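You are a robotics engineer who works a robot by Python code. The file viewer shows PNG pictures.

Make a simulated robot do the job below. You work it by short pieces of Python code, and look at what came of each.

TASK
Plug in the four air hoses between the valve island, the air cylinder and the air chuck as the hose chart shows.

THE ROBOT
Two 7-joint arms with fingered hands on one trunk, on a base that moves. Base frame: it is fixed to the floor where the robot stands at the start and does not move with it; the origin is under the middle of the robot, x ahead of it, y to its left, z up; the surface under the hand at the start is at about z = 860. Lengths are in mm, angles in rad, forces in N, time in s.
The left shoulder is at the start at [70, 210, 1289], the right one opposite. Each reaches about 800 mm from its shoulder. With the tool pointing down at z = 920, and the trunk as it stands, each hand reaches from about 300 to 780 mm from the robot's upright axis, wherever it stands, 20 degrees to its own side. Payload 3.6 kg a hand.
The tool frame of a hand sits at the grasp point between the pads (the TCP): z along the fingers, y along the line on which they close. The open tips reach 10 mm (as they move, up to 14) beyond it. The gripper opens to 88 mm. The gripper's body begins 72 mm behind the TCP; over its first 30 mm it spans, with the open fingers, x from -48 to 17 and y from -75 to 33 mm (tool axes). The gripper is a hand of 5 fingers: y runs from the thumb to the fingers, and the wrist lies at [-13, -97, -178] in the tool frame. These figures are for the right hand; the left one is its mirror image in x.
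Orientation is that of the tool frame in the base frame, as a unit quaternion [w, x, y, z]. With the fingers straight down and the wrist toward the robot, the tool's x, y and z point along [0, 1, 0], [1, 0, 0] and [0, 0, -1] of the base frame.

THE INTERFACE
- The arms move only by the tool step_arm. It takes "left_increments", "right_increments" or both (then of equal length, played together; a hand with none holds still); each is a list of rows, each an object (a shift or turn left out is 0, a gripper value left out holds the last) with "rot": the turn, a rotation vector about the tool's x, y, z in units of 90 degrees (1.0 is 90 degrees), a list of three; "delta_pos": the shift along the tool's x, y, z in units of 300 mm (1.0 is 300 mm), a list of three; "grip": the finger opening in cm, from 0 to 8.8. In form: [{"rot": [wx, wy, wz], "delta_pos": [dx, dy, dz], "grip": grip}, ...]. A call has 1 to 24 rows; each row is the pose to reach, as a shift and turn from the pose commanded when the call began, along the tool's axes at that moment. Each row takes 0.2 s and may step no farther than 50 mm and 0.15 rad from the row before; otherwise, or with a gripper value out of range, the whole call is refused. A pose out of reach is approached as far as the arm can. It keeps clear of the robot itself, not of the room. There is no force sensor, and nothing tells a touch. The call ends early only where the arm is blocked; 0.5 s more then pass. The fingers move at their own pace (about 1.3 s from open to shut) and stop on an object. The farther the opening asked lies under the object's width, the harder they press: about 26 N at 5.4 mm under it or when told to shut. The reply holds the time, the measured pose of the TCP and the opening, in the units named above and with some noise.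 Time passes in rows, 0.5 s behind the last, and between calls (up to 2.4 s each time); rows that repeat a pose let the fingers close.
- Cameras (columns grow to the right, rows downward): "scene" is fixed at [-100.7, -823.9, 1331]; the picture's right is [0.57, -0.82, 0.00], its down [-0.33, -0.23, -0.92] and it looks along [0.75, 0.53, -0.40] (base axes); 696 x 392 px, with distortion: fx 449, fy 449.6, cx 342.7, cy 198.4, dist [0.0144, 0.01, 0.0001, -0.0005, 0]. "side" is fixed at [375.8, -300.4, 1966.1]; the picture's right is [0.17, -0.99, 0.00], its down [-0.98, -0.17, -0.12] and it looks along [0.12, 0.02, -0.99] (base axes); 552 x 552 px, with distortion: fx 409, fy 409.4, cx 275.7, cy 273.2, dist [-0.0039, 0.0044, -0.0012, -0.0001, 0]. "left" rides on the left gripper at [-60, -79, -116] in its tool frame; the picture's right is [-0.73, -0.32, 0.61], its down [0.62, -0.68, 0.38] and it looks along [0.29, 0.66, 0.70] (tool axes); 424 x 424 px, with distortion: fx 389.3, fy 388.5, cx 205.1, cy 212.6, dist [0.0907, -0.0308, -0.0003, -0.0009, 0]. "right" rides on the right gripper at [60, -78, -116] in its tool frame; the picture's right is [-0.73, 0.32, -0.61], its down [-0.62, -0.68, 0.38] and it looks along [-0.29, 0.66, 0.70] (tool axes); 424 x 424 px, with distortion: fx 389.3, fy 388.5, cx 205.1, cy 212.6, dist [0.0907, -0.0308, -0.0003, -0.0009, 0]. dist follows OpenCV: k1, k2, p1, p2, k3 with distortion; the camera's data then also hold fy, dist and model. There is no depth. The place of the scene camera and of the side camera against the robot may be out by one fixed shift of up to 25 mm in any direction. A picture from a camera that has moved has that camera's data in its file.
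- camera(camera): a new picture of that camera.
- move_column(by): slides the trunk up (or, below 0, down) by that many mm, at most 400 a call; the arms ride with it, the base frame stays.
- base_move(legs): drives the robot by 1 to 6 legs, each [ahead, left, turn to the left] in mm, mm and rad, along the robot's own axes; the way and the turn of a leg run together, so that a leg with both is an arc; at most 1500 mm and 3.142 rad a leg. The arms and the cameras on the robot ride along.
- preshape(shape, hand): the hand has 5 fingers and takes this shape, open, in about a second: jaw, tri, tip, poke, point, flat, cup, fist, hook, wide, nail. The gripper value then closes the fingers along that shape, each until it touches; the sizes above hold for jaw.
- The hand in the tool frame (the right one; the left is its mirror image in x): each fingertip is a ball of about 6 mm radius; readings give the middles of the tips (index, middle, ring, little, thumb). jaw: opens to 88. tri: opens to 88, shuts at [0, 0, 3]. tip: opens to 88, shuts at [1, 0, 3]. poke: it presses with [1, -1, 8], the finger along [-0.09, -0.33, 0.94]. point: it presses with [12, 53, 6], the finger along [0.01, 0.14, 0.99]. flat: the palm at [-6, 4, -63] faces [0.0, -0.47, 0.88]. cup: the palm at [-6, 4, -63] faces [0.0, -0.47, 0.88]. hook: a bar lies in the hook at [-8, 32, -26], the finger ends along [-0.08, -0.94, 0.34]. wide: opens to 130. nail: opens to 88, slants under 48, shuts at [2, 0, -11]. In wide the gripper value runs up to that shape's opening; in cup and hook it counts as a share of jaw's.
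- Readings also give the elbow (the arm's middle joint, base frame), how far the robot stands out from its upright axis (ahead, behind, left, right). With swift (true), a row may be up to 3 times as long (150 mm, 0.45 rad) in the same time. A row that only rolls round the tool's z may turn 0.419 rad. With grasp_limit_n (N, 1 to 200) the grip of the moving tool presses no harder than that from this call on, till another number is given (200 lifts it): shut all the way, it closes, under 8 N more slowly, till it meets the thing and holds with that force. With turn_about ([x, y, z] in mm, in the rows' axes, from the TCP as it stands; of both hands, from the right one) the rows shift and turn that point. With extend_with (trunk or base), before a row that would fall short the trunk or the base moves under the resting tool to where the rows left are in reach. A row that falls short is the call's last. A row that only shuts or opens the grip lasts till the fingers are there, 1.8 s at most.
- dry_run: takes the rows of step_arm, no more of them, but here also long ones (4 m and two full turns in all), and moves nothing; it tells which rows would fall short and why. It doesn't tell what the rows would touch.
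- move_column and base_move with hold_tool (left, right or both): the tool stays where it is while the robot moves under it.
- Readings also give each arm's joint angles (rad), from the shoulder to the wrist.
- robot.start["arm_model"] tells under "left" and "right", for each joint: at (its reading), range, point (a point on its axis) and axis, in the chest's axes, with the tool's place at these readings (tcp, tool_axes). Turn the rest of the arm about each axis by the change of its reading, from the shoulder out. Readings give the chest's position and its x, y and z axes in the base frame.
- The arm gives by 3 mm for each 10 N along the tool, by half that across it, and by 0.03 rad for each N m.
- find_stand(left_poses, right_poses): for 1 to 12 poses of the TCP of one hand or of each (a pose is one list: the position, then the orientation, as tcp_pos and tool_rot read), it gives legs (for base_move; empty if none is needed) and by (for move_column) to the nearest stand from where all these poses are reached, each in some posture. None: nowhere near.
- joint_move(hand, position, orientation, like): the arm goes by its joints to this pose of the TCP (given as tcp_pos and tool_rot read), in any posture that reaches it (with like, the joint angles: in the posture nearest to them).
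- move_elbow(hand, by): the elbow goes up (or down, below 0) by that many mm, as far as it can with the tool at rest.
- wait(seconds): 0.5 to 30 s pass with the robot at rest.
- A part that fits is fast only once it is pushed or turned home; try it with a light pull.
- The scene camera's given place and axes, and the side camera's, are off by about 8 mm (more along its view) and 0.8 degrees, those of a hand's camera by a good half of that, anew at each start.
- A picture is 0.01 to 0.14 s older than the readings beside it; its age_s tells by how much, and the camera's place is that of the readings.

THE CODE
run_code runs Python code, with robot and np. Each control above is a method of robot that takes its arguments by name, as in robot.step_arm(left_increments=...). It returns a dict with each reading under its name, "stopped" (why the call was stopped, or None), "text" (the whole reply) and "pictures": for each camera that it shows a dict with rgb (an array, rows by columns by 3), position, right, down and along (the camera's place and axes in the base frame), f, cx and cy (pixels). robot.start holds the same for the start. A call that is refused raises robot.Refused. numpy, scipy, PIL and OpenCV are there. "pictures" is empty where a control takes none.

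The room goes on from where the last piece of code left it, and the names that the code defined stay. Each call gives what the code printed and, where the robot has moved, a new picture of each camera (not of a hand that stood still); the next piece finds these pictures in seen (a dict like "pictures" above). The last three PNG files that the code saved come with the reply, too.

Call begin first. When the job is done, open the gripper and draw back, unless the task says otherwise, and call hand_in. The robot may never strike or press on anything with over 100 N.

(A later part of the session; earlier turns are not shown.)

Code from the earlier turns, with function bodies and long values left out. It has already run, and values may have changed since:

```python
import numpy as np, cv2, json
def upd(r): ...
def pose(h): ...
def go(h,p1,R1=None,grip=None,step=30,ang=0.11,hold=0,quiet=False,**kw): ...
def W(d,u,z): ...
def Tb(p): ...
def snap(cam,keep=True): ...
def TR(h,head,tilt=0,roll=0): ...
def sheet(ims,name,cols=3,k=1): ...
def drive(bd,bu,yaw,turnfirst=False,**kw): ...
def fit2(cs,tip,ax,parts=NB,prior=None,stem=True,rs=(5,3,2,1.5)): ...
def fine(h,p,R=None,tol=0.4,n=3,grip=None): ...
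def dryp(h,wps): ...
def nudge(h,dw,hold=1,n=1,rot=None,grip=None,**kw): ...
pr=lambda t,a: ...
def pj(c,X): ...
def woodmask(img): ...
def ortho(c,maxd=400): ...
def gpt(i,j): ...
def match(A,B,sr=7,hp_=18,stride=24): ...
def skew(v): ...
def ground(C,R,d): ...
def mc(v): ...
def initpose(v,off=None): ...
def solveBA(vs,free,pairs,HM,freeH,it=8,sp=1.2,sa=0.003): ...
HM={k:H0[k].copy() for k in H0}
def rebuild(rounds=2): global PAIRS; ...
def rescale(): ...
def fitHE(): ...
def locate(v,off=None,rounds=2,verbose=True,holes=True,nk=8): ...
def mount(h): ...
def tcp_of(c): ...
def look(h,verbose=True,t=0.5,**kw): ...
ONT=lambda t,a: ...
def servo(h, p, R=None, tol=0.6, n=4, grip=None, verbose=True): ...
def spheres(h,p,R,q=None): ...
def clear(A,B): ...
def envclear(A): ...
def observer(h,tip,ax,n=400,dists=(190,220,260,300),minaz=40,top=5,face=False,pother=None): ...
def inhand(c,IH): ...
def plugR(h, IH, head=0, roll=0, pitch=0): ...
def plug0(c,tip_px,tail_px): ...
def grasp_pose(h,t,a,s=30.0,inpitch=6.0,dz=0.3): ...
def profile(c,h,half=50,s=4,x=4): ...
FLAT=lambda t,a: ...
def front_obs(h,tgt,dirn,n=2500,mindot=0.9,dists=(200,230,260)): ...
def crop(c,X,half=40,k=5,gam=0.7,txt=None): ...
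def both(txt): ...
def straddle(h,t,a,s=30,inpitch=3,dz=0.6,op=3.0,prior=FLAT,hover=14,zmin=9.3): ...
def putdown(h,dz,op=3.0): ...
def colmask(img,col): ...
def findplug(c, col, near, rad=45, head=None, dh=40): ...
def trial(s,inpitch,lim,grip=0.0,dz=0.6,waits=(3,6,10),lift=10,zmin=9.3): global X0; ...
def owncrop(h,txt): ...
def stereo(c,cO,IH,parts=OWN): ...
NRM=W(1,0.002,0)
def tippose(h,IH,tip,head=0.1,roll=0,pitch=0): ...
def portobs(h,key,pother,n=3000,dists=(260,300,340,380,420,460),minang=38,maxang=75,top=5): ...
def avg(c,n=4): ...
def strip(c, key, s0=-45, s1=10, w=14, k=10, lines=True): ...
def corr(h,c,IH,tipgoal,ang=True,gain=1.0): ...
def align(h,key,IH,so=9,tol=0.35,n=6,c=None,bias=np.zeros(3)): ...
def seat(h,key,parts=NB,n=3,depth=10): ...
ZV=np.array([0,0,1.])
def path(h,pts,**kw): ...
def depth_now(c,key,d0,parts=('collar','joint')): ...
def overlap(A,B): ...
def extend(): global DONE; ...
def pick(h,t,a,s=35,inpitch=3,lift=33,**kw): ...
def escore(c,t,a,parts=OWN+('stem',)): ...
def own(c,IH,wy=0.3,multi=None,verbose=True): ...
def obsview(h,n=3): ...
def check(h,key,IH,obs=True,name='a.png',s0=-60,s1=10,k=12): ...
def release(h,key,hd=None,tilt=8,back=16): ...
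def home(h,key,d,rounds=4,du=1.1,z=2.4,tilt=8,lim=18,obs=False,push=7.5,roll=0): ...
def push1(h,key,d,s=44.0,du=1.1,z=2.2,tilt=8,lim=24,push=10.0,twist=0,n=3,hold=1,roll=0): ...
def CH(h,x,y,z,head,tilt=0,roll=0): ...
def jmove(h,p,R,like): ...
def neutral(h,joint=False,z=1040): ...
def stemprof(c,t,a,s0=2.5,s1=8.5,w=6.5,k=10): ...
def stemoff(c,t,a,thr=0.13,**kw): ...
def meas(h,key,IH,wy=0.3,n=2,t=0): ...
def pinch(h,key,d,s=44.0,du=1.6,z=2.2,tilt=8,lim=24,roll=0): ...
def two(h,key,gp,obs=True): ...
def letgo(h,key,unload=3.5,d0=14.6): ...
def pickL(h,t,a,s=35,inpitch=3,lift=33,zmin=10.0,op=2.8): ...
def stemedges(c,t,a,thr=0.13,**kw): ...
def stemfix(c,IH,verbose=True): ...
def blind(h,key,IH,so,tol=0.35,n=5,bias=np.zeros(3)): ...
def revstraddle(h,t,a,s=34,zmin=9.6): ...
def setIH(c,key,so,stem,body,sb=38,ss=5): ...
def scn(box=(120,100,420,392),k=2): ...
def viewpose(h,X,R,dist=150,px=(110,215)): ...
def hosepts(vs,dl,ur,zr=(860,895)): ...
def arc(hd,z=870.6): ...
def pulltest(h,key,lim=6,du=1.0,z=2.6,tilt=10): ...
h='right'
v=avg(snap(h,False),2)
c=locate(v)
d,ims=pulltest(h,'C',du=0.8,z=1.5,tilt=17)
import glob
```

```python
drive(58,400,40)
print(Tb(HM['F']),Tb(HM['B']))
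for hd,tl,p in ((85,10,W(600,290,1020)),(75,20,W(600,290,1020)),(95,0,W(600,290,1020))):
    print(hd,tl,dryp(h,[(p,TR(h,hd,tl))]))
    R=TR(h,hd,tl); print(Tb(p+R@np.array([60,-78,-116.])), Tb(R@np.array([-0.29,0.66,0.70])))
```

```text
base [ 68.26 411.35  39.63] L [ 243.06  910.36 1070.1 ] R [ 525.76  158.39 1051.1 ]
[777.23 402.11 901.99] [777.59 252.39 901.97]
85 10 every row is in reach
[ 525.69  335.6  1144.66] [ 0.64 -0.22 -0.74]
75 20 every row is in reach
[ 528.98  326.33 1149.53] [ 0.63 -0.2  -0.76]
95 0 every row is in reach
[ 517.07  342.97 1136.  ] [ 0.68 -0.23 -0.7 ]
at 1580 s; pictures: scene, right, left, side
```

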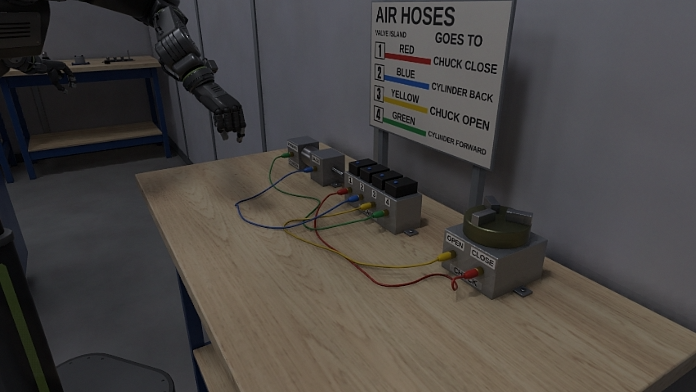

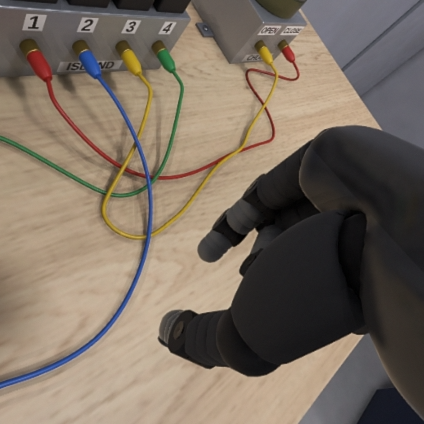

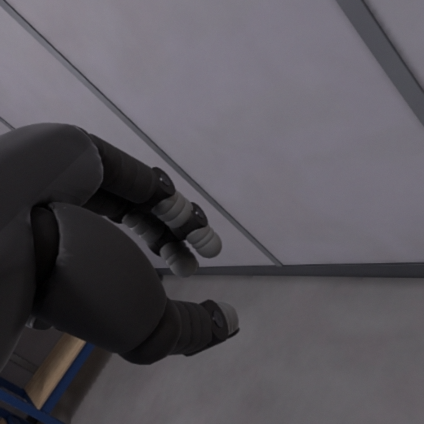

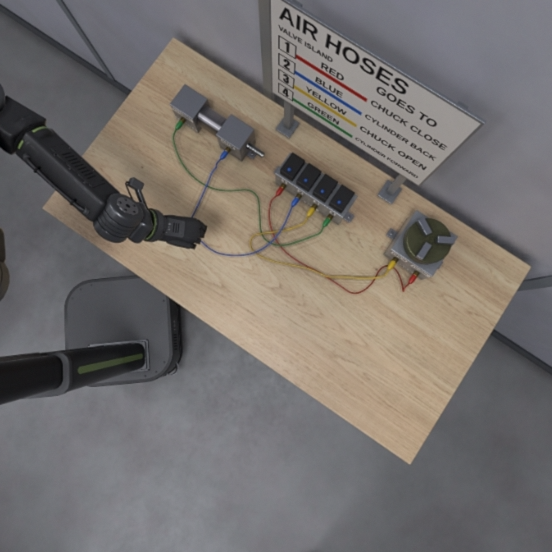

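```python
print(dryp(h,[(W(570,280,1010),TR(h,88,10))]))
go(h,W(570,280,1010),TR(h,88,10),hold=1)
v=avg(snap(h,False),2)
from PIL import Image
im=v['rgb'] if isinstance(v,dict) else v
Image.fromarray(np.clip(im,0,255).astype(np.uint8)).resize((1060,1060),Image.LANCZOS).save('cyl.png')
```

```text
every row is in reach
right at [ 635.9   15.7 1013.6] err [ 1.11 -2.71  3.6 ] [ 0.02 -0.24  0.07] open 26.2 q [ 1.61  0.05  2.41  2.33 -0.35 -1.36 -2.01]
at 1582 s; pictures: scene, right, side, cyl.png
```

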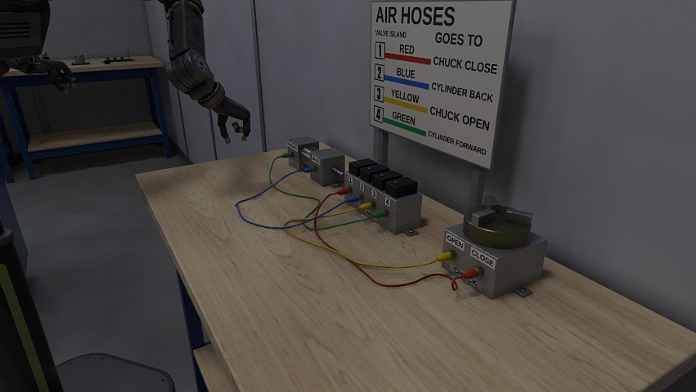

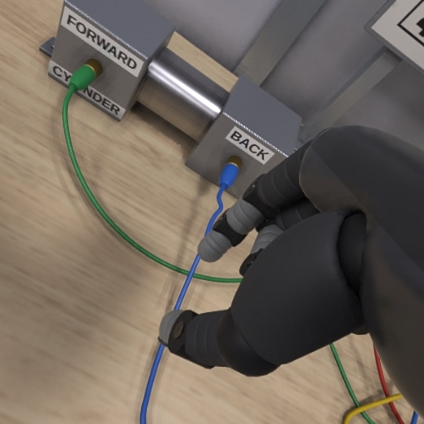

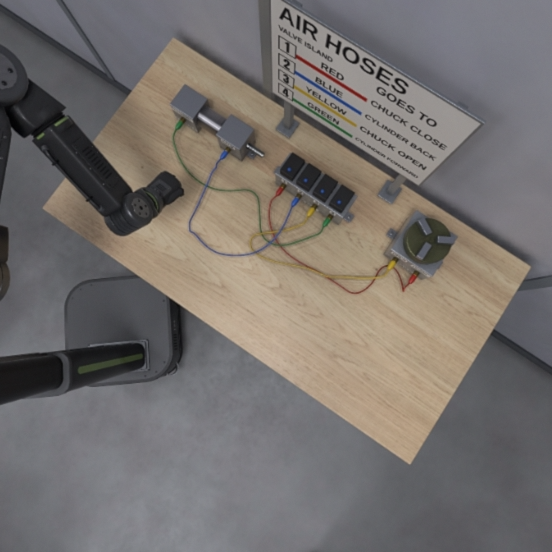

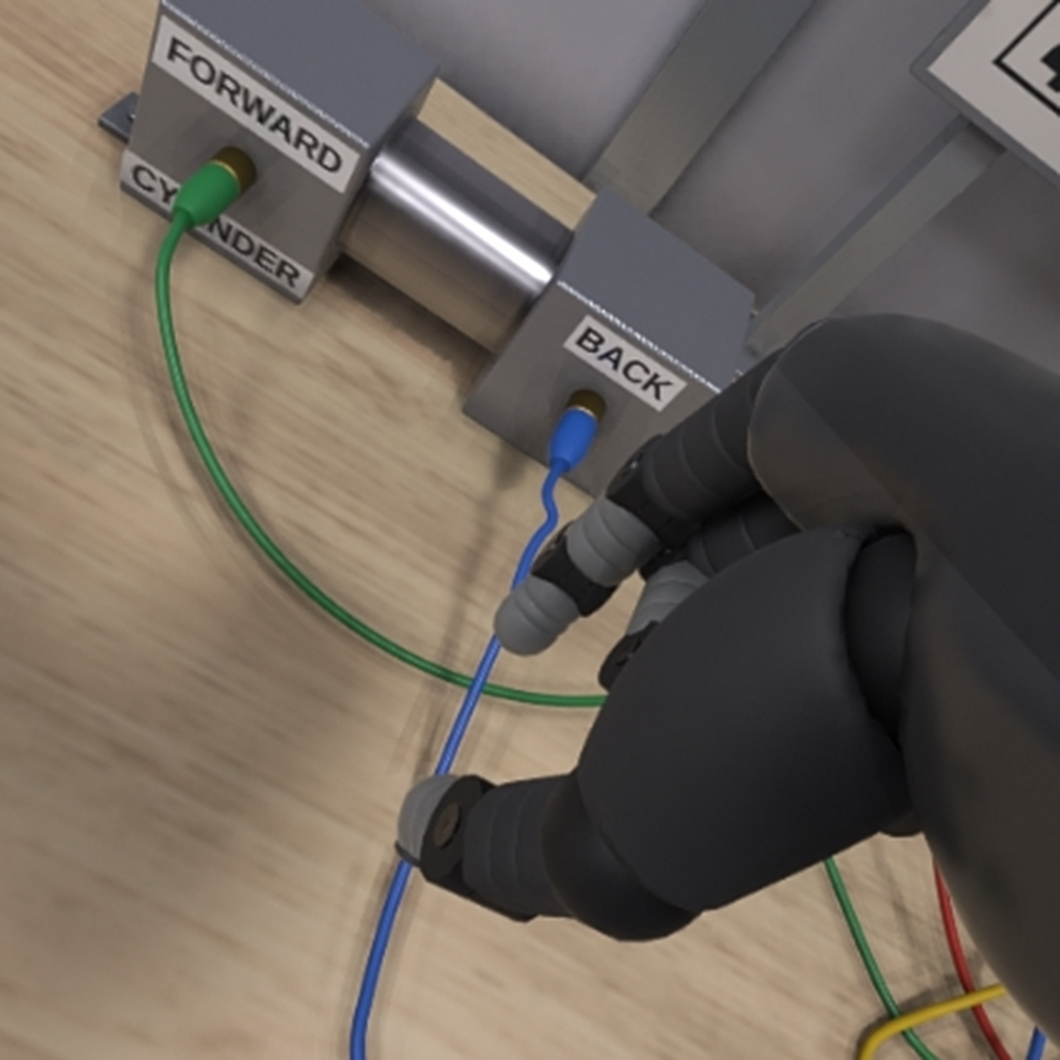

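```python
print(dryp(h,[(W(500,170,1080),TR(h,40,5))]))
go(h,W(500,170,1080),TR(h,40,5),hold=1)
r=upd(robot.step_arm(left_increments=[{'grip':7.0}]*3,right_increments=[{'grip':7.0}]*3))
r=upd(robot.wait(seconds=2))
print(r['text'][:900])
s=robot.camera(camera='scene')['pictures']['scene']['rgb']
Image.fromarray(s[120:320,210:560]).resize((1400,800),Image.LANCZOS).save('final.png')
```

```text
right hand would fall short: row 13, 14, 15, 16, 17, 18, 19, 20, 21, 22, 23, 24 (row 13: joint 4 at its end (1 is at the shoulder); short by 3.0 mm and 0.017 rad; the last pose is in reach with the trunk moved by -300.0 mm; with extend_with the robot looks for a place from which the rows are in reach)
right at [ 579.7  -20.5 1044.2] err [ 54.22  32.15 -35.8 ] [ 1.74 -1.96 22.92] open 26.2 q [ 1.84  0.23  2.44  2.52 -0.21 -1.18 -2.05]
clock: 1587.6
left_tcp_pos: [598.4, 725.6, 1071.5]
left_tool_rot: [0.121, 0.558, 0.802, 0.178]
left_opening: 71.7
left_shape: tri
left_fingertips: [[-6.7, 40.2, 4.3], [6.9, 39.8, 4.0], [20.5, -6.4, -45.8], [30.2, -6.9, -52.2], [-0.1, -41.3, 3.2]]
left_joint angles: [-0.269, 0.25, 0.113, 2.34, 0.103, -1.007, 0.199]
left_elbow: [175.5, 630.5, 1077.7]
right_tcp_pos: [579.7, -20.9, 1044.2]
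right_tool_rot: [-0.028, 0.942, 0.328, 0.061]
right_opening: 71.6
right_shape: tip
right_fingertips: [[-0.3, 40.6, 4.4], [-6.9, -2.7, -40.5], [-20.7, -5.9, -46.3], [-29.8, -7.3, -52.4], [0.1, -43.1, 2.5]]
right_joint angles: [1.836, 0.229, 2.438, 2.515, -0.216, -1.182, -2.046]
right_elbow: [658.2, 149.1, 1427.6]
trunk travel left (down, up): [-909.0, 31.0]
robot x, y, heading: [232.7, 346.0, 0.264]
stands out: [501.0, 267.0, 347.0, 491.0]
chest position: [234.7, 345.0, 1370.2]
chest axes: [[0.9648, 0.2629,
at 1588 s; pictures: scene, right, left, side, final.png
```

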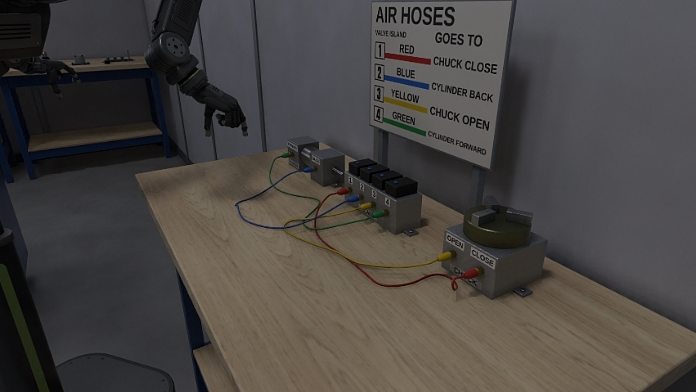

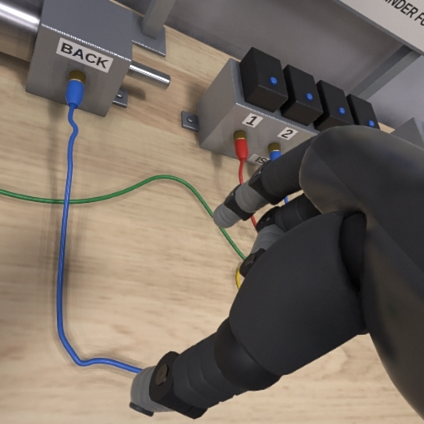

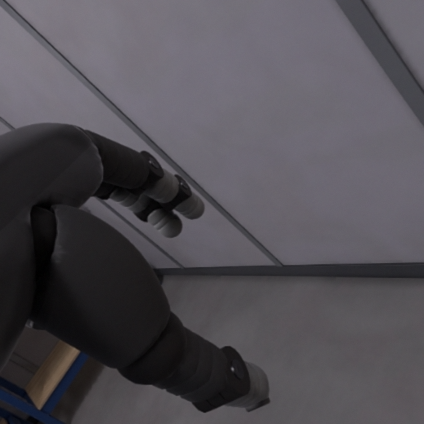

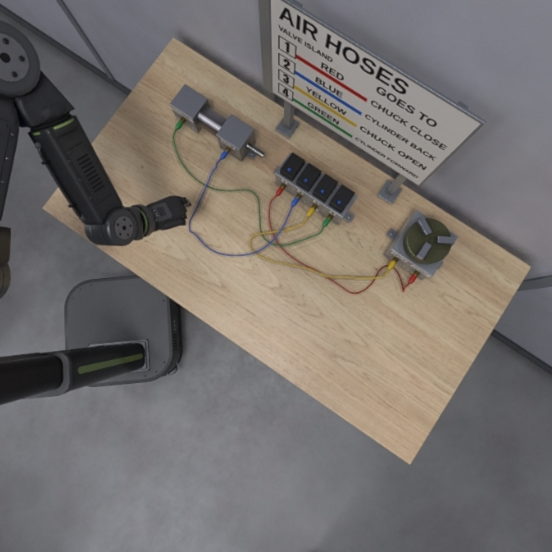

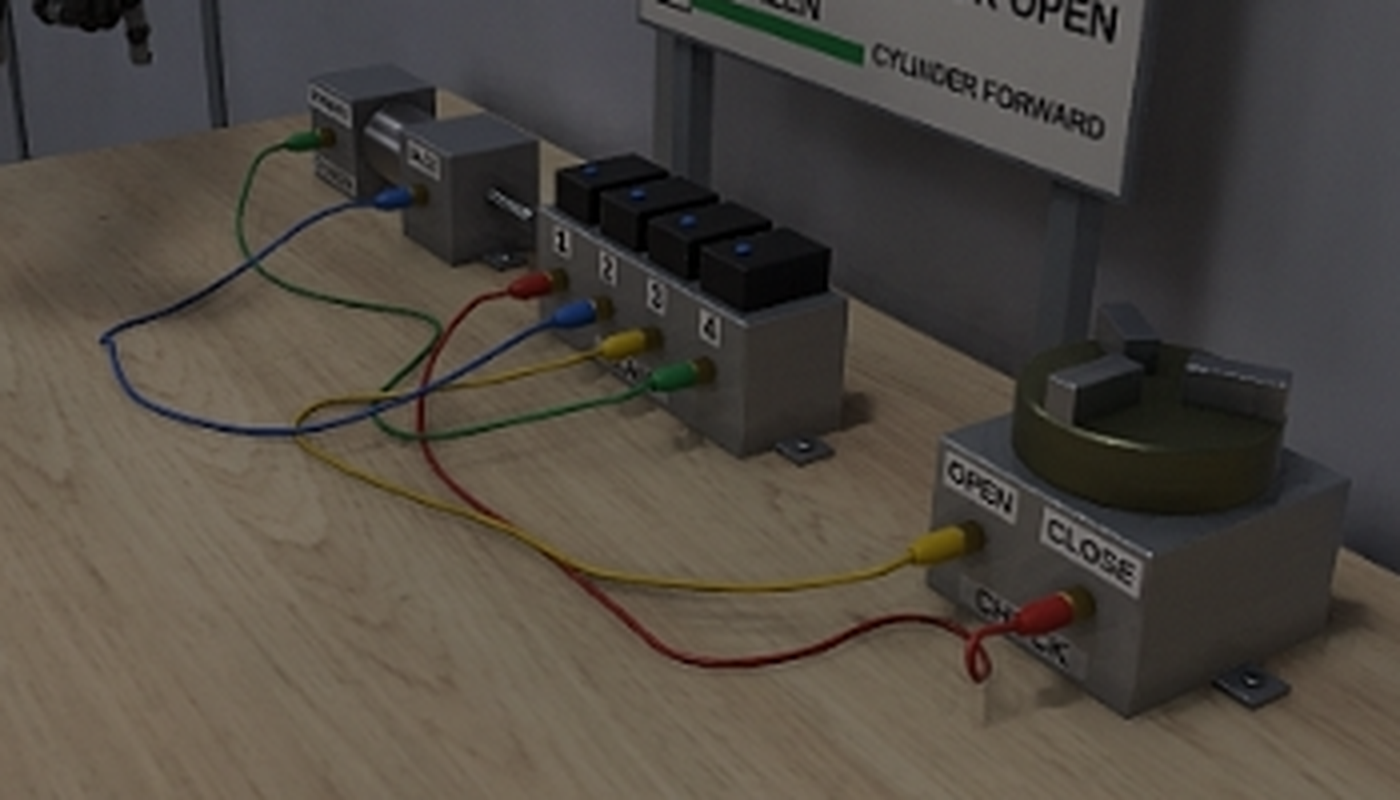

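Request:
hand_in()

```text
Handed in.
```

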